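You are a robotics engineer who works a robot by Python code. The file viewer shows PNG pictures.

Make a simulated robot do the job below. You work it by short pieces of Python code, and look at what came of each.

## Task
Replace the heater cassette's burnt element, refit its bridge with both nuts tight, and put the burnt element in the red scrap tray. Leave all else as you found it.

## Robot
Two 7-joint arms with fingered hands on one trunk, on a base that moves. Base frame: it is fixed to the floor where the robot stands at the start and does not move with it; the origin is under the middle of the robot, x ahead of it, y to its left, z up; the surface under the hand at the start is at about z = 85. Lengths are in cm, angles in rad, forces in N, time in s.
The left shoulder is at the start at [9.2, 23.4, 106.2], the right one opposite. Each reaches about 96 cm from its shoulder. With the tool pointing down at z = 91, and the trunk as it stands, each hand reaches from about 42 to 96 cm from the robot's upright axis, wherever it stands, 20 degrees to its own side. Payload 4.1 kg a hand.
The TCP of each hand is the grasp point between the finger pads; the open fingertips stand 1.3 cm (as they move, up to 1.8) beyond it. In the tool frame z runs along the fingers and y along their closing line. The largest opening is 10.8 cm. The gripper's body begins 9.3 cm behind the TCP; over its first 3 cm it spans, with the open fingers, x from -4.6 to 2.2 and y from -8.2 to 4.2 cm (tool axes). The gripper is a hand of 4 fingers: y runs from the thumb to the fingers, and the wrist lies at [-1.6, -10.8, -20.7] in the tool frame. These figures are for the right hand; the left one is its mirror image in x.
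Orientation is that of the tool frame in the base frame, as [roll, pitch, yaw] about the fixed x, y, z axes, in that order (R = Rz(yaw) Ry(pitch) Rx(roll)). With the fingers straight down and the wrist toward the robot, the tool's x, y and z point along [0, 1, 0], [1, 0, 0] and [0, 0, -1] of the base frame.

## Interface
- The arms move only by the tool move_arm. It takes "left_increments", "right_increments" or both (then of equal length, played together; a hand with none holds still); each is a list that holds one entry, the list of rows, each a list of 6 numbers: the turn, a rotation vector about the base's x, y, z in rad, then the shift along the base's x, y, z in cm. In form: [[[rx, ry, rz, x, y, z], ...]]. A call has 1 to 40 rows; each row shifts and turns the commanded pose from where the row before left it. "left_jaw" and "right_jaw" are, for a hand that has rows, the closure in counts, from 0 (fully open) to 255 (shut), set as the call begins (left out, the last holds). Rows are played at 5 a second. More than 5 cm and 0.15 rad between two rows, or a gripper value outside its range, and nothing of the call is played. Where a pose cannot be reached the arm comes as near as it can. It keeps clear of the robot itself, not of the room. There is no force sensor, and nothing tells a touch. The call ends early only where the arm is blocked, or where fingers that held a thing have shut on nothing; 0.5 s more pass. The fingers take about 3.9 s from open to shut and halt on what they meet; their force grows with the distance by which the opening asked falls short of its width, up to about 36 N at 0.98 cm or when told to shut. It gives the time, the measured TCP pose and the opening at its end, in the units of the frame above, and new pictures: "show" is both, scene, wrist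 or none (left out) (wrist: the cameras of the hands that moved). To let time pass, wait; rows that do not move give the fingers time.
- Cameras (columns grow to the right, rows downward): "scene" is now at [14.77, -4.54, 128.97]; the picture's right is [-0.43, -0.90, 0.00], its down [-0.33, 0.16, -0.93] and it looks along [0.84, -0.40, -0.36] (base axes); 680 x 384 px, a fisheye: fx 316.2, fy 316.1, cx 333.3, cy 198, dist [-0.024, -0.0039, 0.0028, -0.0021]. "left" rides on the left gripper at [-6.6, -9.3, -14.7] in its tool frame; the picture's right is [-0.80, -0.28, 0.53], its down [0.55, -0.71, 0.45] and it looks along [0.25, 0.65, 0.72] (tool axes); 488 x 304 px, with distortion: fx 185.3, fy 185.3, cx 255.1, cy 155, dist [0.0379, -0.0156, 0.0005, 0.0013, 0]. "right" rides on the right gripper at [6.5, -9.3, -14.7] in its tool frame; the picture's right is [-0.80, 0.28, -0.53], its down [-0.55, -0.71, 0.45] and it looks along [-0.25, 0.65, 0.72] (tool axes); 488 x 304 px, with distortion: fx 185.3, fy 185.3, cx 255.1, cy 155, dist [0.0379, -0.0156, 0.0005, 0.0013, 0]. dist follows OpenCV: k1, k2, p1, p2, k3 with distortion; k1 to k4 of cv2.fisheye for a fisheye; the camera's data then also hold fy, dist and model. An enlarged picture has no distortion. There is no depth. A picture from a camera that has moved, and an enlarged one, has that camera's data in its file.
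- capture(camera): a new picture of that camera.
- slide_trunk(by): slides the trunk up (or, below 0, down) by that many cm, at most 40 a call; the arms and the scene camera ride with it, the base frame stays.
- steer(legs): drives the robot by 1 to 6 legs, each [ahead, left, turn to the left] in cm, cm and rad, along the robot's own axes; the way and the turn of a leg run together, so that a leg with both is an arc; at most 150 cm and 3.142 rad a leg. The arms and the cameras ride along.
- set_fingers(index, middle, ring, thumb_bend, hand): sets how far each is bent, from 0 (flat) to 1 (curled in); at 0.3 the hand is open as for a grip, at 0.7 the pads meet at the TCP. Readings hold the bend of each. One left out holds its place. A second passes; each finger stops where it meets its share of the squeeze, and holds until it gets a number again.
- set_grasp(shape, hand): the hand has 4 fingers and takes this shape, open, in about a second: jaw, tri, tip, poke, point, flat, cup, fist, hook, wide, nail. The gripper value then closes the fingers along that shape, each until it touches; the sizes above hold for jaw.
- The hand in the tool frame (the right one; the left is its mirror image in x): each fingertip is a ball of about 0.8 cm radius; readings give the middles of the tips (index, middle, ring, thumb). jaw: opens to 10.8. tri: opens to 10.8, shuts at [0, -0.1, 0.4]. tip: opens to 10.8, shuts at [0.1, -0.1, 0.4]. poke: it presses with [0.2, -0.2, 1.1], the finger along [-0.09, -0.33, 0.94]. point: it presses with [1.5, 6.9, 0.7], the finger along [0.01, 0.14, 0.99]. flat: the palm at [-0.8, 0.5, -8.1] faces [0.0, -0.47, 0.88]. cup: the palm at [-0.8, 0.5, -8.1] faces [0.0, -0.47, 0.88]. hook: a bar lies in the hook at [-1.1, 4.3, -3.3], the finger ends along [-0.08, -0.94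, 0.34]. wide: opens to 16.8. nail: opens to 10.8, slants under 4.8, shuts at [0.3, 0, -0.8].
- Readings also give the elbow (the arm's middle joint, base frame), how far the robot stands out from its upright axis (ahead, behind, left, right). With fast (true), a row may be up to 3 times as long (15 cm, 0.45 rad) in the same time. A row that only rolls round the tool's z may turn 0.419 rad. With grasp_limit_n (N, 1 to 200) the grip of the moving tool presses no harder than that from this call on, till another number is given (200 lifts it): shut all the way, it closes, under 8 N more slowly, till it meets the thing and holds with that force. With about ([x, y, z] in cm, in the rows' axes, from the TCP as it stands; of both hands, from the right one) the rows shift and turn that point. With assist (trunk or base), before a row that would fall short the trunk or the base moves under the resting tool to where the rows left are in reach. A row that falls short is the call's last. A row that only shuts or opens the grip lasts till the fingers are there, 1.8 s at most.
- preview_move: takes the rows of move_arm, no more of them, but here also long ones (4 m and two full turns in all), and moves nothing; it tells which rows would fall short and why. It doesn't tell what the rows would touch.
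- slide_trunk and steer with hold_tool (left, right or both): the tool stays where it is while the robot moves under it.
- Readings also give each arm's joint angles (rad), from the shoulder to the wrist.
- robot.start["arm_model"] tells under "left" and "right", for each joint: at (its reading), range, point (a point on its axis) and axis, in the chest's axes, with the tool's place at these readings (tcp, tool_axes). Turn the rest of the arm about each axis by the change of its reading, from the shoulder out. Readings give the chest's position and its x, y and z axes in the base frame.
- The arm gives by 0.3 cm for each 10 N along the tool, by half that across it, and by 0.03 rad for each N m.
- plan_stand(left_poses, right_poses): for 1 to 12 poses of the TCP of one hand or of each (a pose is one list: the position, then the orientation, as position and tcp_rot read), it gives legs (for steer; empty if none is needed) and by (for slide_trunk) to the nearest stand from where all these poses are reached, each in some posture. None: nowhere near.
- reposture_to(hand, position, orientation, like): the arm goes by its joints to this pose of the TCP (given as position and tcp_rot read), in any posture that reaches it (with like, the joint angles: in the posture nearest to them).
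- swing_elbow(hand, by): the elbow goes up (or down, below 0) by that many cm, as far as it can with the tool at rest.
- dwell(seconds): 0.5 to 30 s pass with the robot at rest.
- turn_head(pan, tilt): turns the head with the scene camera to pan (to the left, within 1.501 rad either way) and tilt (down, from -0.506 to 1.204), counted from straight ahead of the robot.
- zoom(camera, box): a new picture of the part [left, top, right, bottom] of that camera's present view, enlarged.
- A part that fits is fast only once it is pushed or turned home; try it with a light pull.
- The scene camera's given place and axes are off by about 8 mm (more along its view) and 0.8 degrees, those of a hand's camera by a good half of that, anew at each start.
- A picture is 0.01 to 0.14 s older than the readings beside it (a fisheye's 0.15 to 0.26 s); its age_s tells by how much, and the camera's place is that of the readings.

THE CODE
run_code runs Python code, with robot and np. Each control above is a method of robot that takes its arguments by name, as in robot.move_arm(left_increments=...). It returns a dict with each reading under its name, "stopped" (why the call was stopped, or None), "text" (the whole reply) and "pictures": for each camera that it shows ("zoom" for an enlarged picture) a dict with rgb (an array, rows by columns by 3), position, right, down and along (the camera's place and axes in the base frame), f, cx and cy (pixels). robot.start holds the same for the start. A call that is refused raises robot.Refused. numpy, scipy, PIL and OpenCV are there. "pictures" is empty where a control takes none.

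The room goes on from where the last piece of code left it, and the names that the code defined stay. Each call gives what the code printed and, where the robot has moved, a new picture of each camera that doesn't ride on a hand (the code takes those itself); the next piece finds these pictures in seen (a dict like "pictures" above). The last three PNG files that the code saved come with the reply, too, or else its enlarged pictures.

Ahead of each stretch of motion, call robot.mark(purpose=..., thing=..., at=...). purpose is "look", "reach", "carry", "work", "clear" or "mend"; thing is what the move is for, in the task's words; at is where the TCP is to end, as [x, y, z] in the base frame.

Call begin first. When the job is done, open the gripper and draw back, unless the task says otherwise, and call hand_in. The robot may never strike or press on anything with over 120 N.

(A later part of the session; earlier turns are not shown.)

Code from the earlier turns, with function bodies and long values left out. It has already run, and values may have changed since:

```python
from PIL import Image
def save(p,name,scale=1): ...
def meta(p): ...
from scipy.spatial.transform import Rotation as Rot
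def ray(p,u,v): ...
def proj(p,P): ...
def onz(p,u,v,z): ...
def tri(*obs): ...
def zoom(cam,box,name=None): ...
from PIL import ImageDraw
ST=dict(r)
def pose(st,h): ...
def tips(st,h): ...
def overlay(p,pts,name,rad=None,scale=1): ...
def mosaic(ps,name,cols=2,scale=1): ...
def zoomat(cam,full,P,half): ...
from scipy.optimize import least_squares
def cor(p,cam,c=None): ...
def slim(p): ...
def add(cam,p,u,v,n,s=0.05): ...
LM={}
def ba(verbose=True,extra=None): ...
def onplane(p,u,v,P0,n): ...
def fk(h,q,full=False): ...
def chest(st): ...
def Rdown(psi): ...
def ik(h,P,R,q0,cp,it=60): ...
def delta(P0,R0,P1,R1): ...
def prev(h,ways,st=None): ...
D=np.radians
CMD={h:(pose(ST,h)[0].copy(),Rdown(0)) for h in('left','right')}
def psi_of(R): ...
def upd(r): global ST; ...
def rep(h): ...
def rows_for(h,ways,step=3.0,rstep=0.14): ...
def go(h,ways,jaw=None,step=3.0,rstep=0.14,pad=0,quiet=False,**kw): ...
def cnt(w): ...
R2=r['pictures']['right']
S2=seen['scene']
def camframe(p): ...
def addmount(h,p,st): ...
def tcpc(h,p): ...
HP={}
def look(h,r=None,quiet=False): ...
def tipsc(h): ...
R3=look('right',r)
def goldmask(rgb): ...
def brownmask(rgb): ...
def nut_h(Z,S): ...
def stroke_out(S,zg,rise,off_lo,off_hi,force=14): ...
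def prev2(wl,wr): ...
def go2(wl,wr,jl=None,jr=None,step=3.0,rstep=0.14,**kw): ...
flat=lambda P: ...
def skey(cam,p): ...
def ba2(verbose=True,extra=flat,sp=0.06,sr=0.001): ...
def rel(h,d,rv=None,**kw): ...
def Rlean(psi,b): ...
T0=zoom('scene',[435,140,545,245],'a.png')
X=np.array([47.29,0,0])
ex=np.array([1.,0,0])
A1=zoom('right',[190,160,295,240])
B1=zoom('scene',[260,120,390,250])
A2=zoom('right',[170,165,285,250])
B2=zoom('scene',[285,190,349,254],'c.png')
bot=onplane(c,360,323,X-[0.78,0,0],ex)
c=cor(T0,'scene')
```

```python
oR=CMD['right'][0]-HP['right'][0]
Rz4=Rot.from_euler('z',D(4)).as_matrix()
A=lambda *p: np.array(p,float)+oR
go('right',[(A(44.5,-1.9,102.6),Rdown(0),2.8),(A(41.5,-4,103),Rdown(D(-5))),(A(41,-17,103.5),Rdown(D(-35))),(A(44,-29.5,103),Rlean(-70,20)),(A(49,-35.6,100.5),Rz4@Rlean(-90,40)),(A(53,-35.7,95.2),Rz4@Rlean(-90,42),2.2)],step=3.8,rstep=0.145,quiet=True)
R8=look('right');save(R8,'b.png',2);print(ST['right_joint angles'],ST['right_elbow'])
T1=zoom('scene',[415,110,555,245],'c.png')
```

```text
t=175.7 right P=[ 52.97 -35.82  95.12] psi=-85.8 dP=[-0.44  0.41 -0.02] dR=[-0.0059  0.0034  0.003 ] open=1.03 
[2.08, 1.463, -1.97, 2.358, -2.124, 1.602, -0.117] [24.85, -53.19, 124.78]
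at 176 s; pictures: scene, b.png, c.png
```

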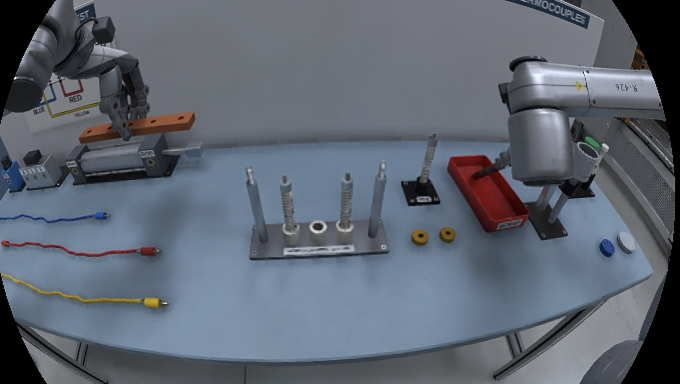

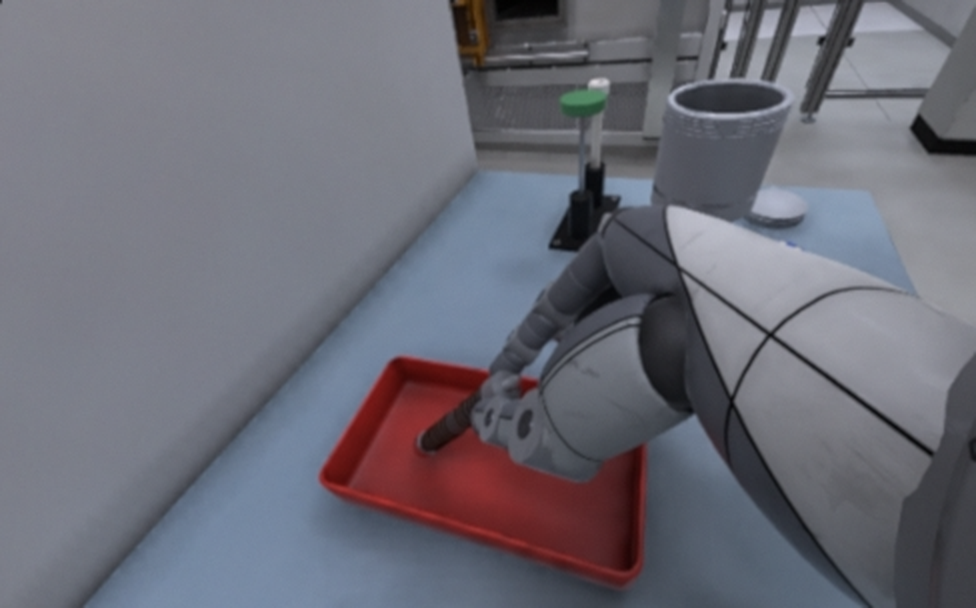

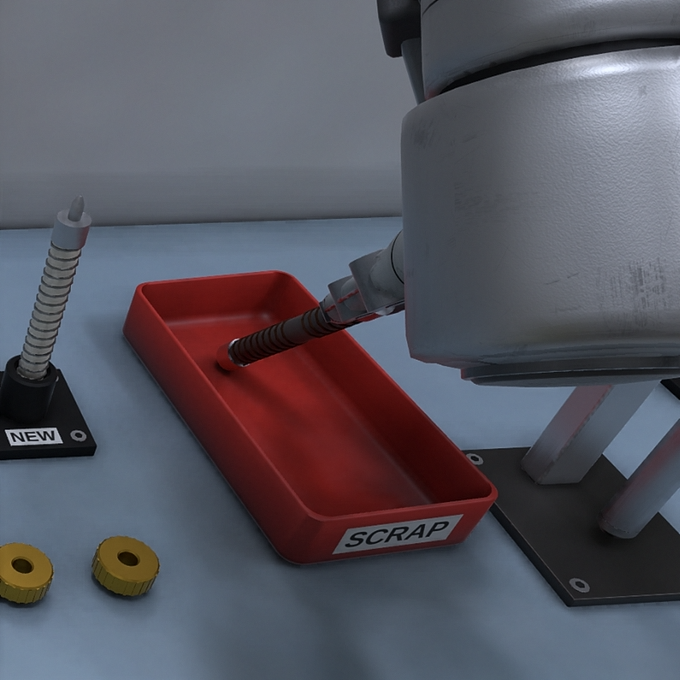

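```python
print(tri((cor(T1,'scene'),229,356),(cor(R8,'right'),212,223)))
oR=CMD['right'][0]-HP['right'][0]
ways=[]
for a,b in ((43,42),(52,39),(61,36),(70,32),(79,29)):
    z=85.3+0.78*np.sin(D(a))+11.15*np.cos(D(a))+0.28;x=60.9-11.15*np.sin(D(a))-0.2
    ways.append((A(x,-35.8+(x-53)*0.07,z),Rz4@Rlean(-90,b),1.0));print(round(x,2),round(z,2))
go('right',ways,jaw=255,grasp_limit_n=8,quiet=True)
R8=look('right');save(R8,'b.png',2)
T1=zoom('scene',[415,110,555,245],'c.png');A2=zoom('right',[120,130,330,290]);save(A2,'a.png',2)
```

```text
(array([ 59.72, -34.87,  86.45]), [0.01, 0.01])
53.1 94.27
51.91 93.06
50.95 91.67
50.22 90.13
49.75 88.47
t=178.0 right P=[ 50.12 -35.98  88.48] psi=-85.7 dP=[-0.07  0.46 -0.01] dR=[-0.0035 -0.0014  0.0045] open=1.2
at 178 s; pictures: scene, b.png, c.png, a.png
```

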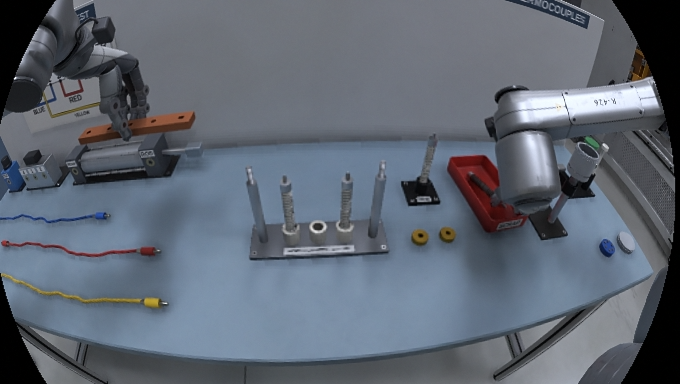

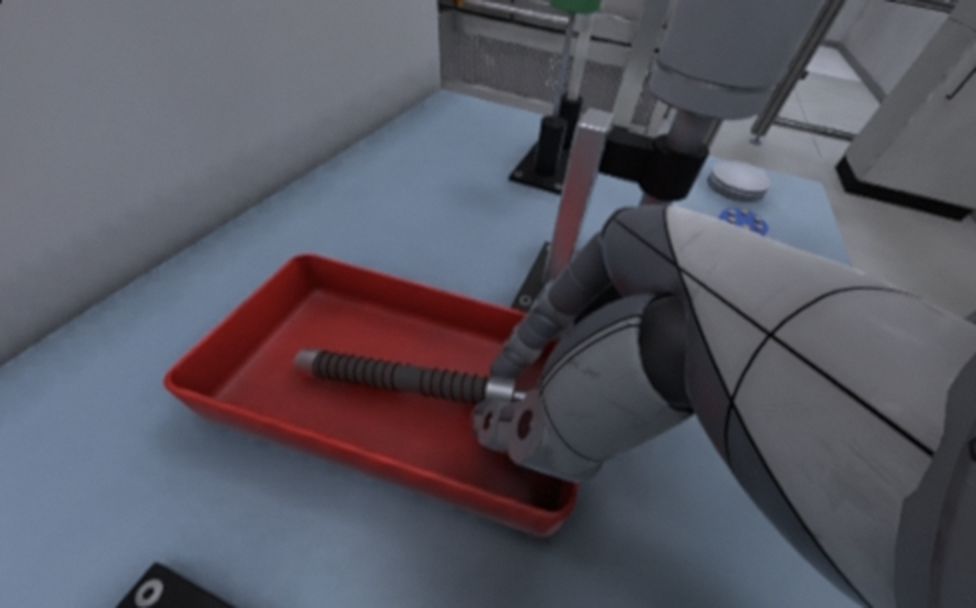

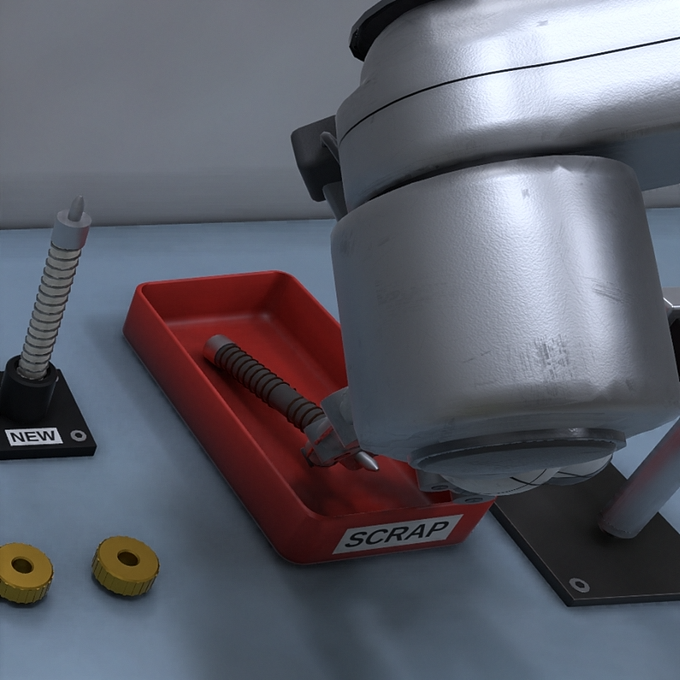

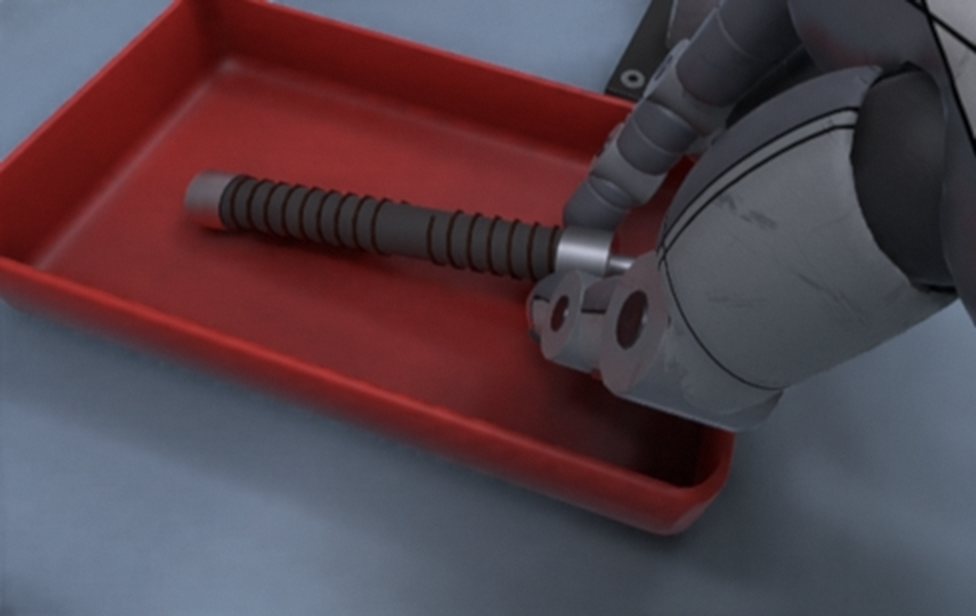

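```python
P,R=CMD['right']
go('right',[(P+[0,0,-0.9],Rz4@Rlean(-90,20),0.45)],quiet=True);look('right')
robot.mark(purpose="clear",thing="burnt element",at=[52,-32,104])
go('right',[],jaw=cnt(2.8),pad=1,quiet=True);look('right')
P,R=CMD['right'];oR=CMD['right'][0]-HP['right'][0]
go('right',[(P+[0.5,0,5],R,2.5),(A(52,-34,101),Rlean(-80,8)),(A(53.5,-30,105),Rlean(-55,0))],step=3.2,quiet=True)
R9=look('right');save(R9,'b.png',2)
T1=zoom('scene',[415,110,555,245],'c.png')
```

```text
t=178.9 right P=[ 49.88 -35.99  87.73] psi=-85.9 dP=[-0.32  0.45  0.14] dR=[ 0.0038 -0.0011  0.0017] open=1.21 
t=180.6 right P=[ 49.87 -35.97  87.71] psi=-85.9 dP=[-0.33  0.46  0.12] dR=[ 0.004  -0.0009  0.0022] open=3.03 
t=183.1 right P=[ 53.59 -30.11 105.09] psi=-55.0 dP=[-0.23  0.36  0.21] dR=[-0.0024  0.0063  0.0005] open=3.03
at 183 s; pictures: scene, b.png, c.png
```

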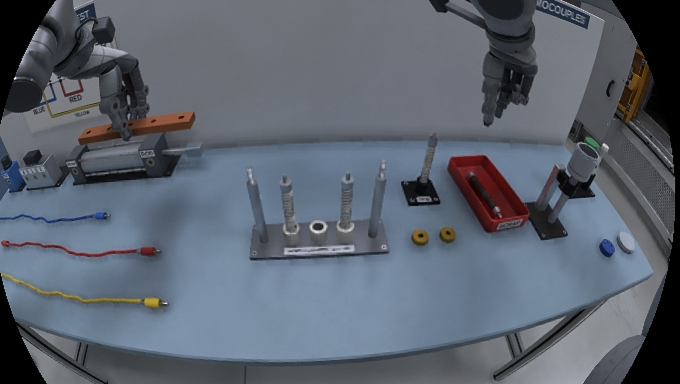

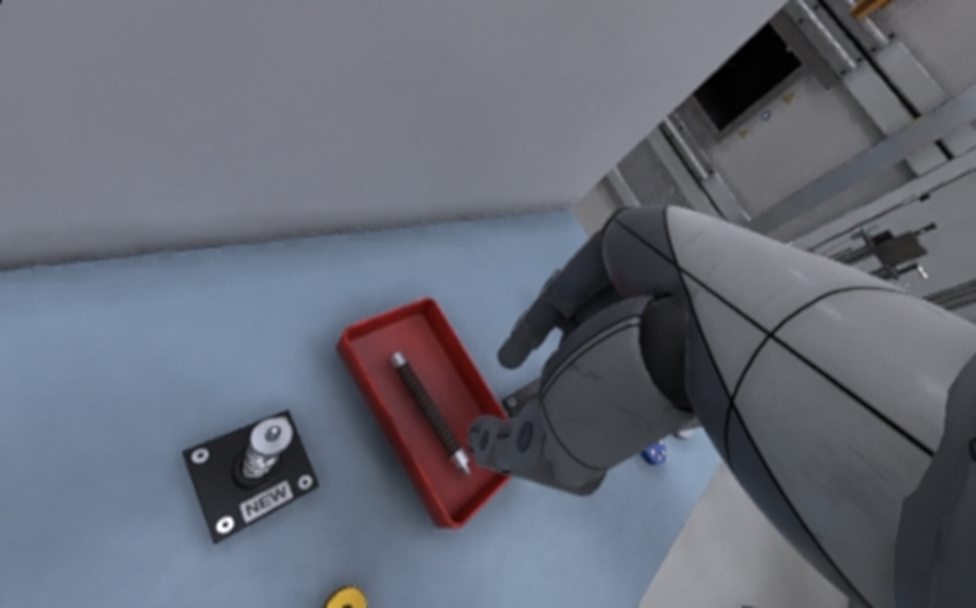

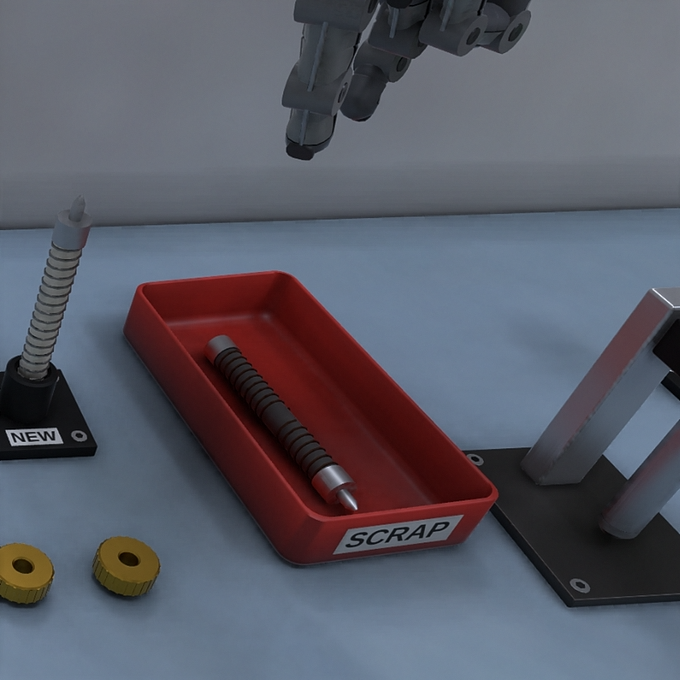

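```python
A1=zoom('right',[85,195,175,275])
EN=np.array([LM['ntip'][0],LM['ntip'][1],97.42])
robot.mark(purpose="reach",thing="new element",at=list(EN))
oR=CMD['right'][0]-HP['right'][0]
go('right',[(A(56.5,-23.2,104),Rdown(D(-12))),(A(*EN)+[0,0,3.4],Rdown(0),1.6)],jaw=cnt(3.6),quiet=True)
R6=look('right');print(ST['right_fingertips']);save(R6,'b.png',2)
A5=zoom('right',[170,165,285,250]);overlay(cor(A5,'right'),[LM[n] for n in ('ntip','nFL','nFR','nBL')]+list(tipsc('right')),'a.png',None,2)
print([np.round(proj(cor(A5,'right'),LM[n])*2+.5) for n in ('ntip','nFL','nFR','nBL')])
B3=zoom('scene',[375,90,495,210],'c.png')
```

```text
t=185.4 right P=[ 57.01 -21.96 100.82] psi=0.3 dP=[-0.26  0.42  0.21] dR=[-0.0042 -0.0027  0.0048] open=3.75 
[[0.03, 2.58, 0.4], [-0.88, -0.47, -5.13], [-2.7, -0.88, -5.98], [-0.17, -2.57, 0.33]]
[array([597., 250.]), array([118., 475.]), array([328., 585.]), array([244., 263.])]
at 185 s; pictures: scene, b.png, a.png, c.png
```

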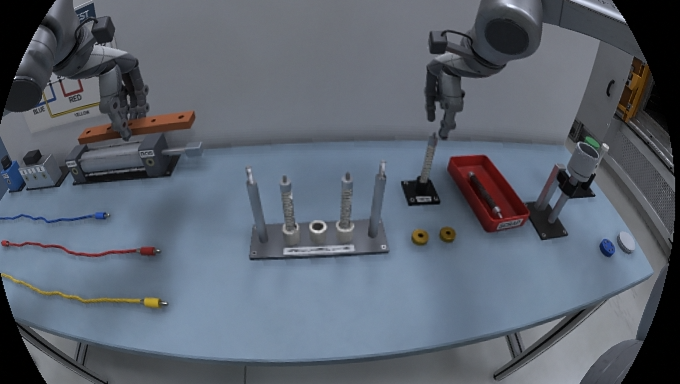

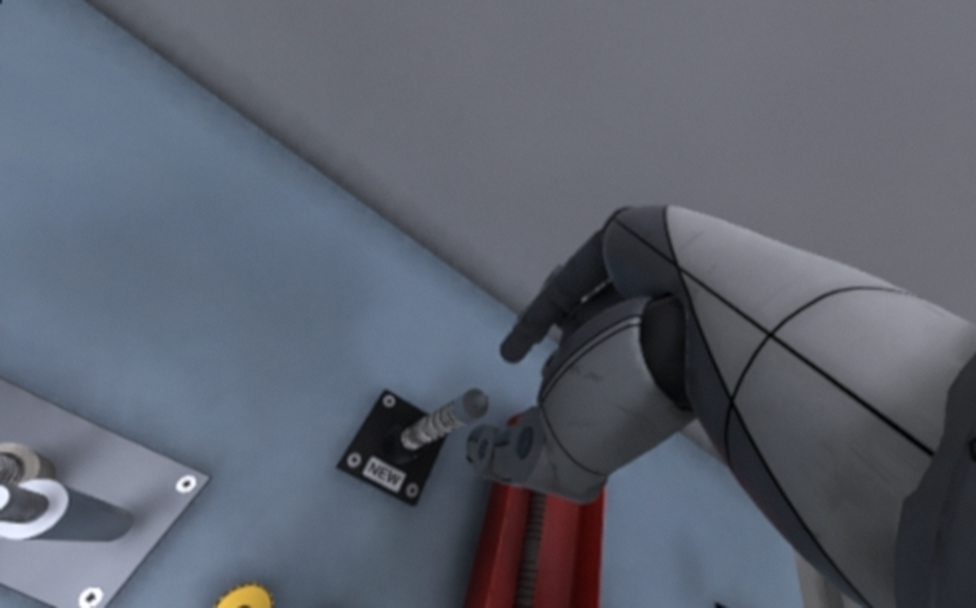

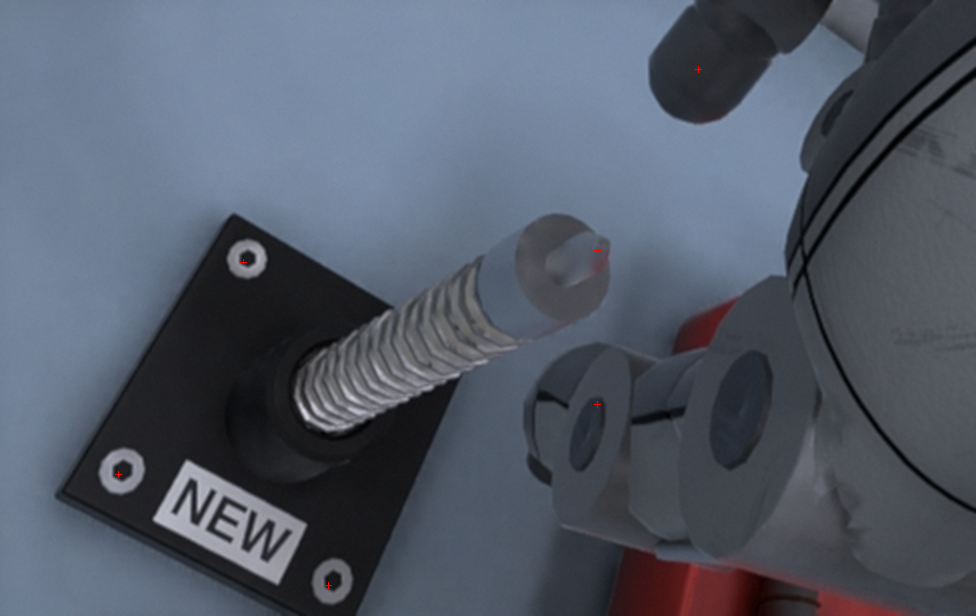

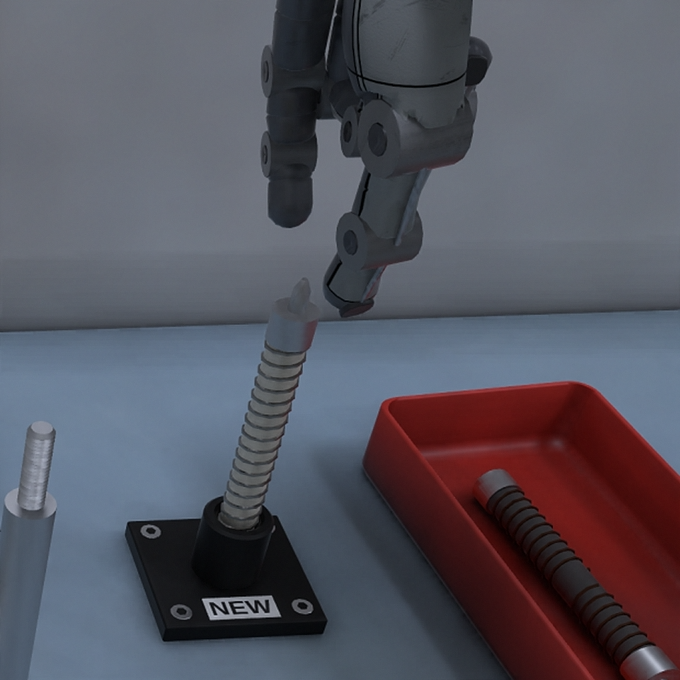

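```python
rel('right',[0.08,-0.04,-3.25],step=1.1)
go('right',[],jaw=255,grasp_limit_n=20,pad=1,quiet=True);look('right');print(ST['right_fingertips'])
NG=HP['right'][0].copy()
A1=zoom('right',[170,165,285,250])
robot.mark(purpose="carry",thing="new element",at=[47.29,-1.87,97.4])
rel('right',[0,0,4.4],step=0.75)
A2=zoom('right',[170,165,285,250]);mosaic([A1,A2],'a.png')
B3=zoom('scene',[375,90,495,210],'c.png')
```

```text
t=186.5 right P=[ 57.17 -21.93  97.53] psi=0.1 dP=[-0.18  0.49  0.16] dR=[-0.0036 -0.0023  0.0025] open=3.75 
t=188.6 right P=[ 57.18 -21.94  97.53] psi=0.1 dP=[-0.17  0.48  0.17] dR=[-0.0036 -0.0027  0.0023] open=1.16 
[[0.12, 1.36, 0.47], [-0.89, -0.43, -5.74], [-2.65, -0.86, -6.57], [-0.01, -1.29, 0.29]]
t=190.3 right P=[ 57.05 -21.94 101.83] psi=0.2 dP=[-0.3   0.48  0.07] dR=[-0.0029 -0.0009  0.0039] open=1.15
at 190 s; pictures: scene, a.png, c.png
```

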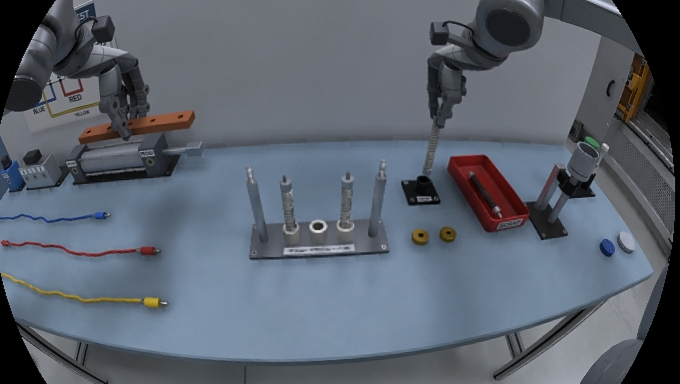

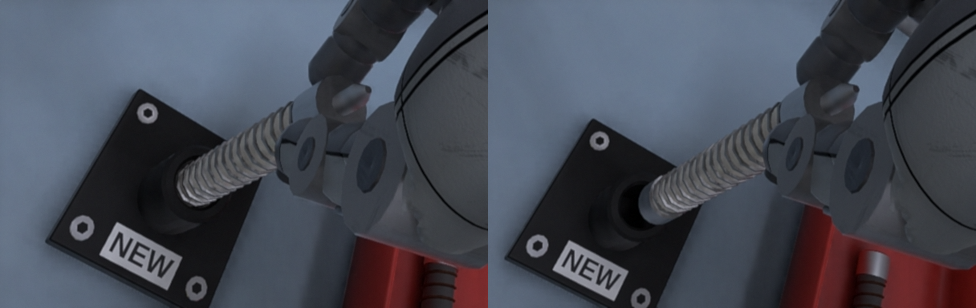

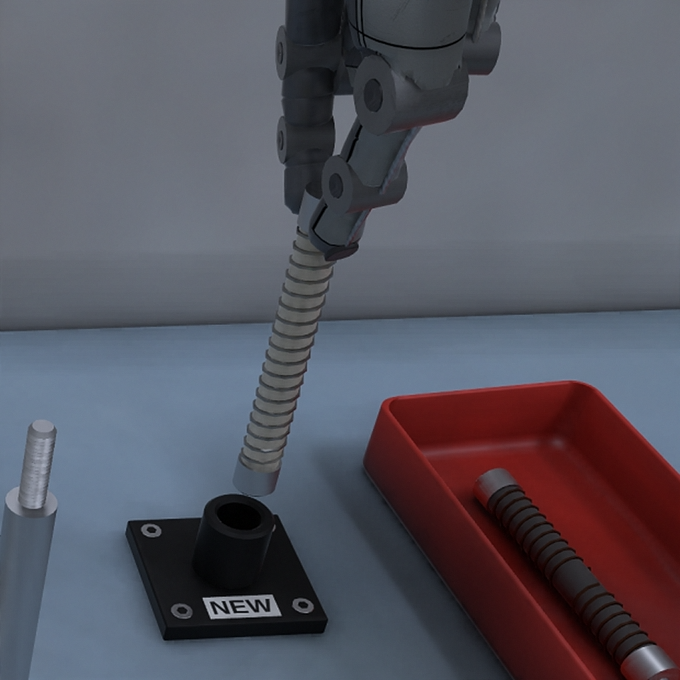

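```python
oR=CMD['right'][0]-HP['right'][0]
go('right',[(A(56.5,-18,102.8),Rdown(0)),(A(54.5,-6,103),Rdown(0)),(A(52.5,-2.3,102.8),Rdown(0),2.2),(A(48.2,-1.8,102.2),Rdown(0),1.5),(A(47.38,-1.8,101.0),Rdown(0),0.8)],step=3.0,quiet=True)
R7=look('right')
A2=zoom('right',[180,195,244,245]);save(A2,'a.png',2);B2=zoom('scene',[290,198,346,254],'c.png');print(meta(A2),meta(B2))
```

```text
t=194.4 right P=[ 47.42  -1.87 101.08] psi=0.1 dP=[-0.26  0.41  0.14] dR=[-0.0039  0.0051  0.0024] open=1.17 
{'position': [38.16, 4.72, 115.83], 'right': [0.2877, -0.7949, 0.5343], 'down': [-0.7064, -0.5528, -0.4421], 'along': [0.6468, -0.2503, -0.7204], 'f': 1153.8, 'cx': 510.9, 'cy': -247.2, 'age_s': 0.038} {'position': [14.46, -0.76, 125.27], 'right': [-0.0984, -0.9951, 0.0014], 'down': [-0.681, 0.0663, -0.7292], 'along': [0.7256, -0.0727, -0.6842], 'f': 2536.7, 'cx': 465.1, 'cy': 110.9, 'age_s': 0.231}
at 194 s; pictures: scene, a.png, c.png
```

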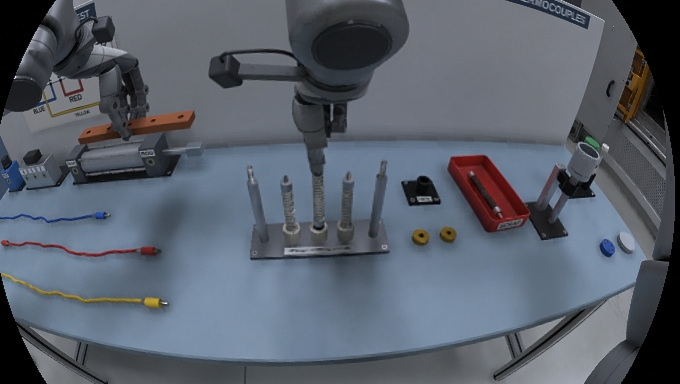

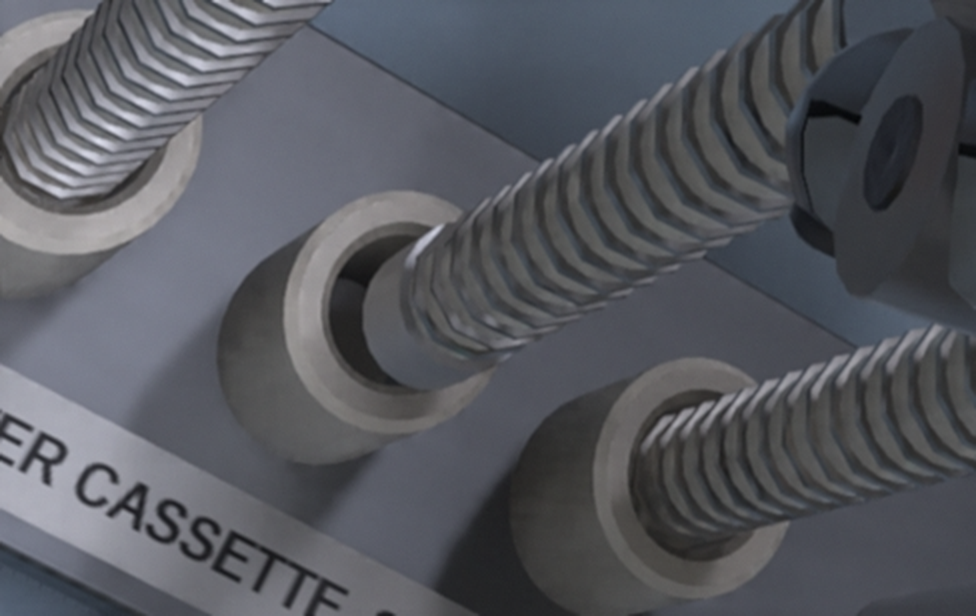

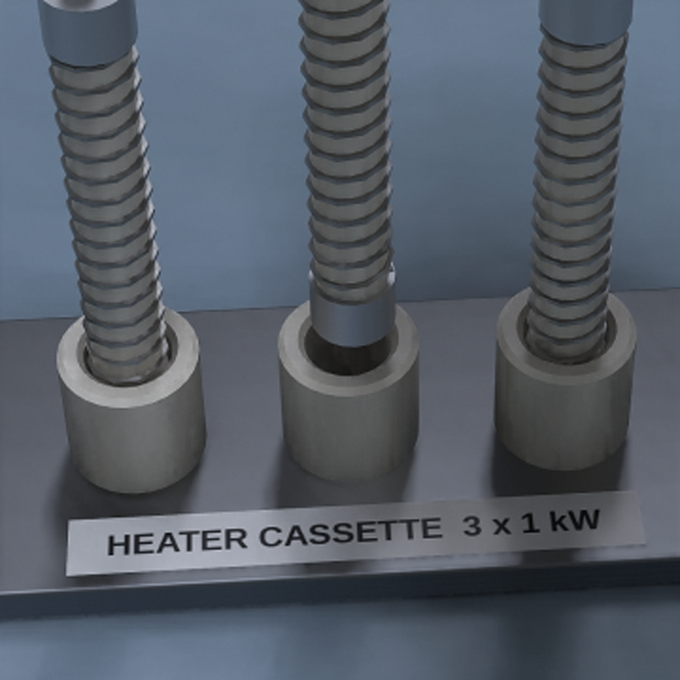

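```python
def circfit(c,pts,z,r=None):
    Q=np.array([onz(c,u,v,z)[:2] for u,v in pts])
    if r is None:
        s=least_squares(lambda x:np.linalg.norm(Q-x[:2],axis=1)-x[2],[*Q.mean(0),1.0])
    else:
        s=least_squares(lambda x:np.linalg.norm(Q-x[:2],axis=1)-r,GUESS)
    return np.round(s.x,3),round(float(np.abs(s.fun).max()),3)
def drawc(p,circs,name,scale=1):
    im=Image.fromarray(p['rgb']).convert('RGB')
    if scale!=1: im=im.resize((int(im.width*scale),int(im.height*scale)),Image.LANCZOS)
    d=ImageDraw.Draw(im)
    for C,rr,col in circs:
        for a in np.linspace(0,2*np.pi,48):
            u,v=(proj(p,np.array(C)+[rr*np.cos(a),rr*np.sin(a),0])+0.5)*scale-0.5;d.ellipse([u-.7,v-.7,u+.7,v+.7],fill=col)
    im.save(name)
GUESS=[47.29,-1.87];zb=HP['right'][0][2]-(NG[2]-85.85);print(zb)
cs=cor(B2,'scene');ch=cor(A2,'right');h2=lambda L:[((u+.5)/2-.5,(v+.5)/2-.5) for u,v in L]
s1=circfit(cs,[(297,338),(350,378),(401,336),(312,366),(387,364)],88.47);e1=circfit(cs,[(312,317),(325,338),(354,347),(383,337),(396,315)],zb,0.78)
s2=circfit(ch,h2([(322,310),(335,360),(385,392),(340,255),(395,223)]),88.47);e2=circfit(ch,h2([(363,315),(375,360),(420,390),(378,272),(460,381)]),zb,0.78)
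print(s1,e1,e1[0]-s1[0][:2]);print(s2,e2,e2[0]-s2[0][:2])
drawc(cs,[([*s1[0][:2],88.47],s1[0][2],(0,255,0)),([*e1[0],zb],0.78,(255,0,0))],'c.png',1.5)
drawc(ch,[([*s2[0][:2],88.47],s2[0][2],(0,255,0)),([*e2[0],zb],0.78,(255,0,0))],'a.png',2)
```

```text
89.39969572935753
(array([47.42 , -1.907,  0.997]), 0.012) (array([47.15 , -2.003]), 0.013) [-0.27  -0.096]
(array([47.309, -1.925,  0.954]), 0.011) (array([47.065, -2.041]), 0.007) [-0.244 -0.116]
at 194 s; pictures: c.png, a.png
```

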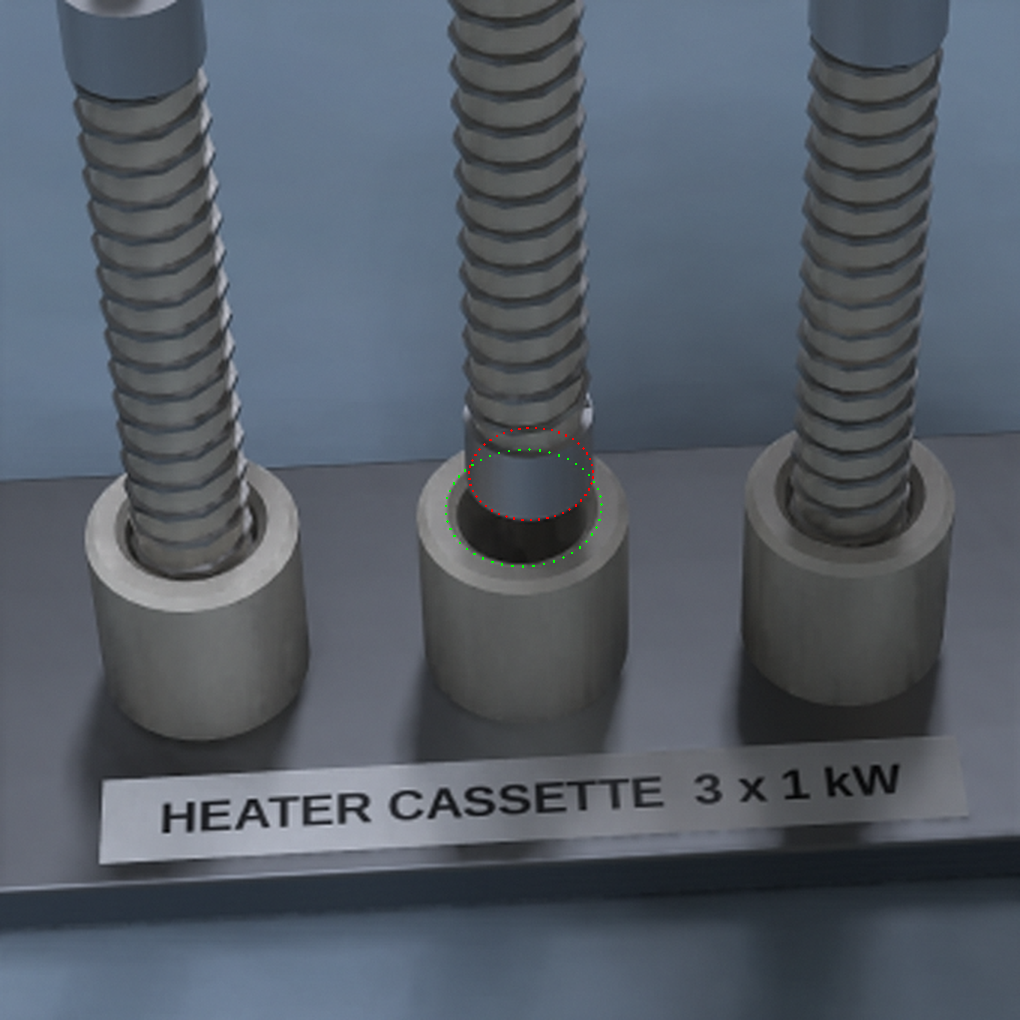

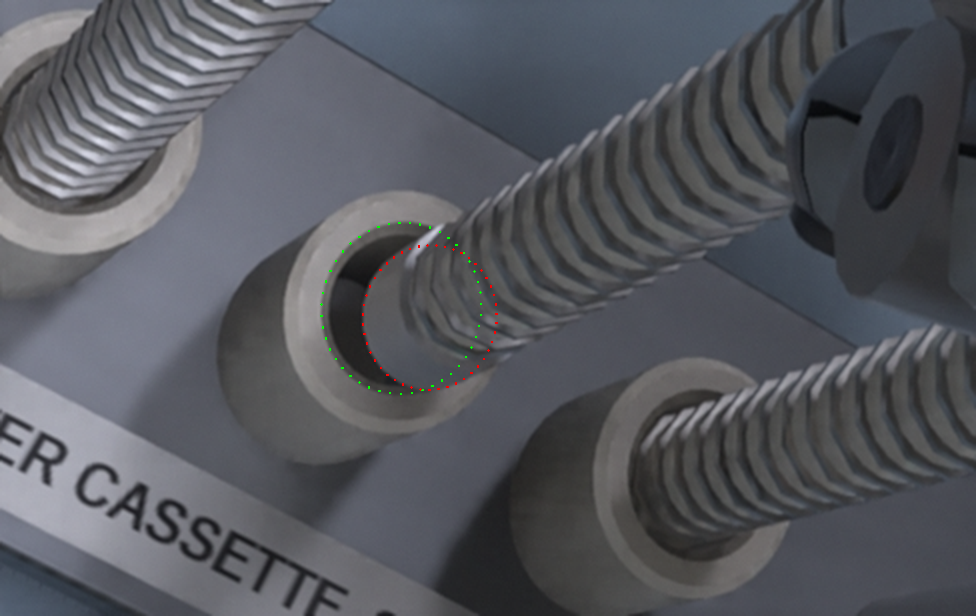

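```python
rel('right',[0.0,0.02,-0.6],[0.007,-0.021,0],step=0.3)
zb=HP['right'][0][2]-(NG[2]-85.85);print(zb)
A2=zoom('right',[180,195,244,245]);B2=zoom('scene',[290,198,346,254])
save(A2,'a.png',2);save(B2,'c.png')
```

```text
t=195.5 right P=[ 47.43  -1.86 100.44] psi=0.1 dP=[-0.25  0.4   0.1 ] dR=[0.0002 0.0047 0.0026] open=1.17 
88.75810229971027
at 195 s; pictures: scene, a.png, c.png
```

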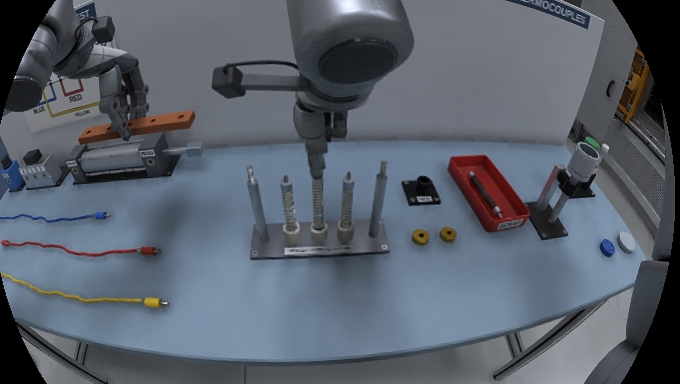

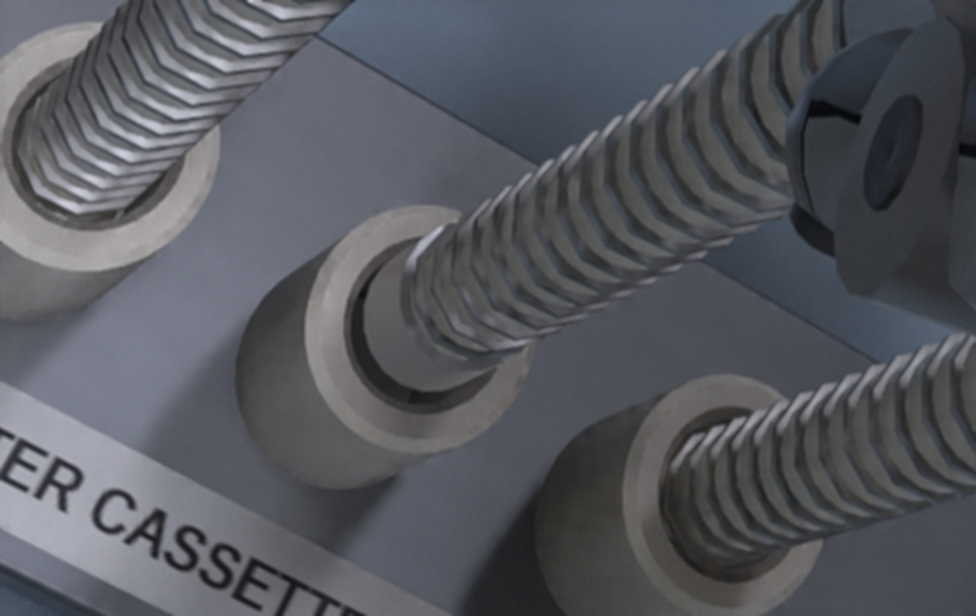

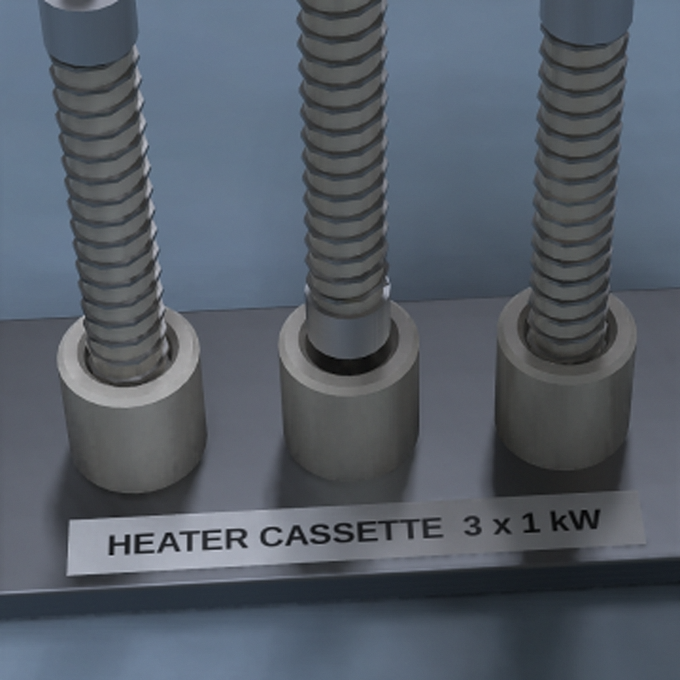

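```python
robot.mark(purpose="work",thing="new element",at=[47.4,-1.87,97.45])
A1=zoom('right',[170,165,285,250])
rel('right',[-0.02,0.0,-1.4],step=0.3)
A2=zoom('right',[170,165,285,250]);B1=zoom('scene',[260,120,390,250])
if HP['right'][0][2]<99.3:
    rel('right',[0,0.0,-1.7],step=0.35)
A3=zoom('right',[170,165,285,250]);B2=zoom('scene',[260,120,390,250])
mosaic([A1,A2,A3],'a.png');mosaic([B1,B2],'c.png')
```

```text
t=197.0 right P=[47.43 -1.83 99.06] psi=0.1 dP=[-0.23  0.43  0.13] dR=[0.0011 0.0054 0.0025] open=1.17 
t=198.5 right P=[47.51 -1.81 97.42] psi=0.1 dP=[-0.15  0.45  0.18] dR=[0.0031 0.0036 0.0027] open=1.17
at 198 s; pictures: scene, a.png, c.png
```

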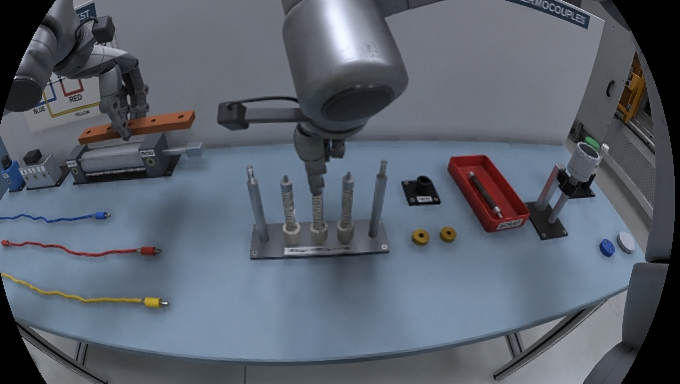

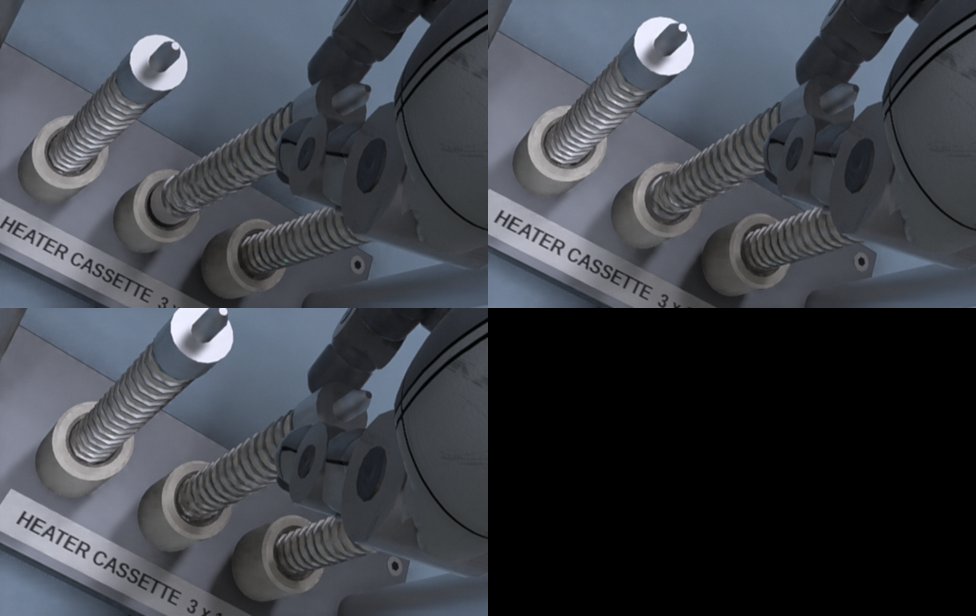

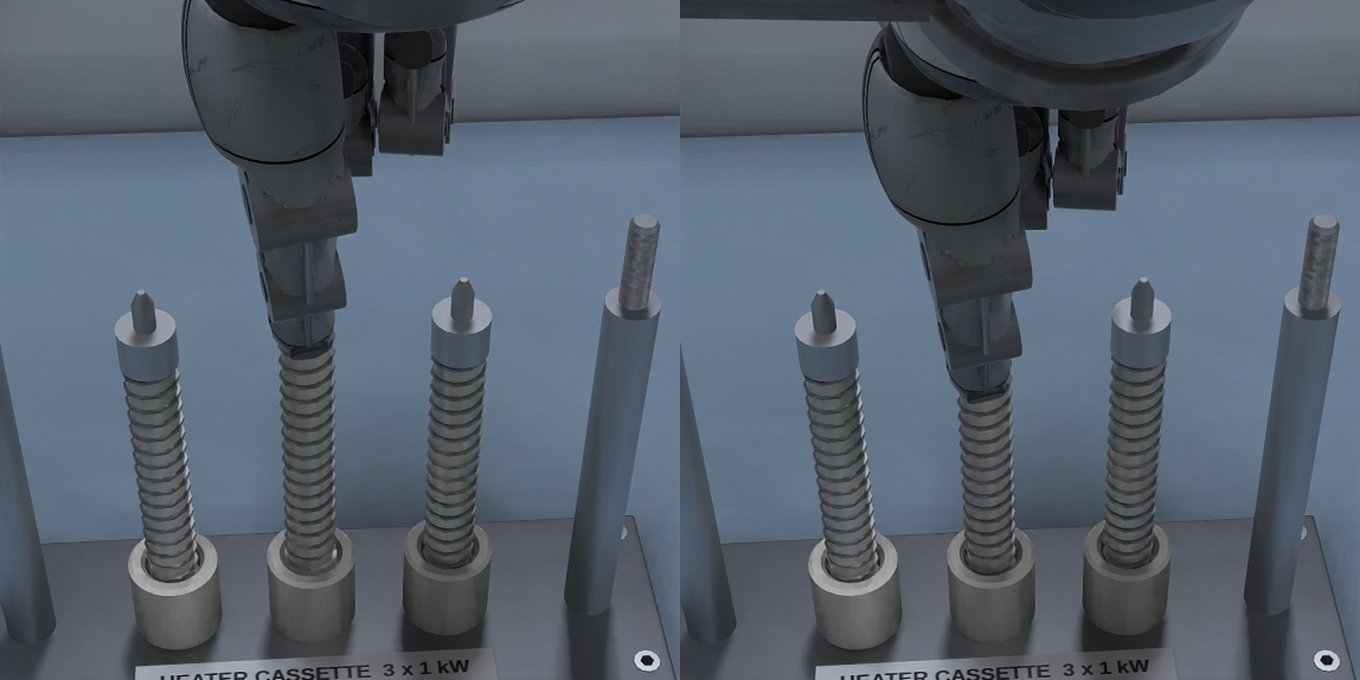

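```python
A3=zoom('right',[200,150,290,210]);save(A3,'b.png',2)
c=cor(A3,'right');print([np.round(proj(c,LM[n])*2+.5) for n in ('pinL','pinM')])
rel('right',[-0.08,-0.03,-0.2],step=0.3)
A4=zoom('right',[200,150,290,210]);c=cor(A4,'right');overlay(c,[LM['pinL'],LM['pinM']],'a.png',None,2)
```

```text
[array([247., 155.]), array([650., 420.])]
t=199.2 right P=[47.43 -1.63 97.54] psi=0.1 dP=[-0.15  0.67  0.5 ] dR=[0.0021 0.0043 0.0011] open=1.18
at 199 s; pictures: scene, b.png, a.png
```

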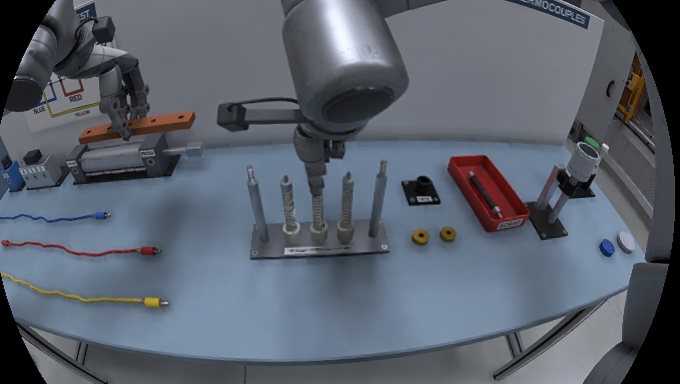

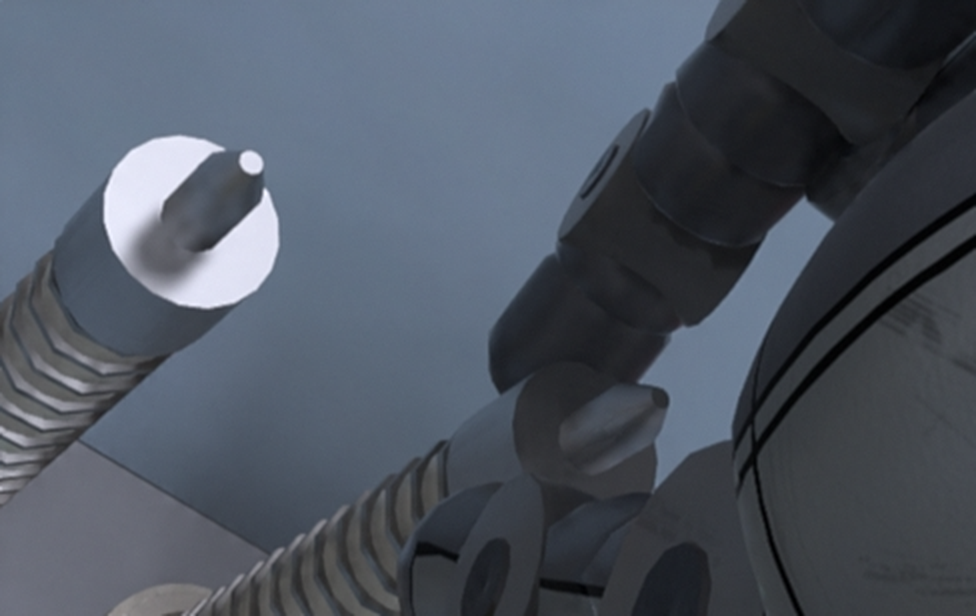

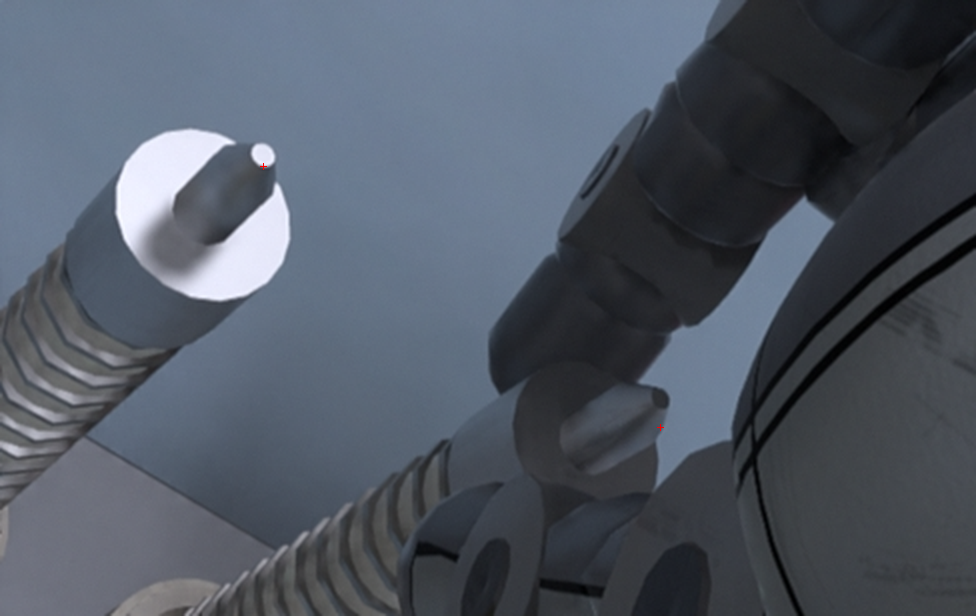

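```python
robot.mark(purpose="clear",thing="new element",at=[45.5,-22,103])
P,R=CMD['right']
go('right',[(P+[0,0,0.25],R)],jaw=cnt(3.4),pad=5,quiet=True);look('right')
if ST['right_opening']>2.8:
    oR=np.array([0.25,-0.45,-0.12])
    go('right',[(P+[0,0,5.5],Rdown(0),1.9)],quiet=True);R7=look('right')
    A4=zoom('right',[180,160,280,240]);c=cor(A4,'right');overlay(c,[LM['pinL'],LM['pinM']],'a.png',None,2)
    go('right',[(A(47,-5,104.5),Rdown(0)),(A(46,-16,104.5),Rdown(D(5))),(A(45.7,-22,103.5),Rdown(D(10)))],quiet=True);look('right')
    E2=zoom('scene',[285,160,349,224],'b.png');E3=zoom('scene',[235,150,400,265],'c.png')
```

```text
t=200.9 right P=[47.43 -1.71 97.38] psi=0.1 dP=[-0.15  0.58  0.09] dR=[0.0004 0.0058 0.0025] open=3.59 
t=202.0 right P=[ 47.34  -1.75 102.69] psi=0.1 dP=[-0.24  0.54  0.16] dR=[0.0005 0.004  0.0012] open=3.58 
t=204.4 right P=[ 45.61 -21.93 103.48] psi=10.0 dP=[-0.34  0.52  0.1 ] dR=[-0.0021 -0.0031 -0.0002] open=3.58
at 204 s; pictures: scene, a.png, b.png, c.png
```

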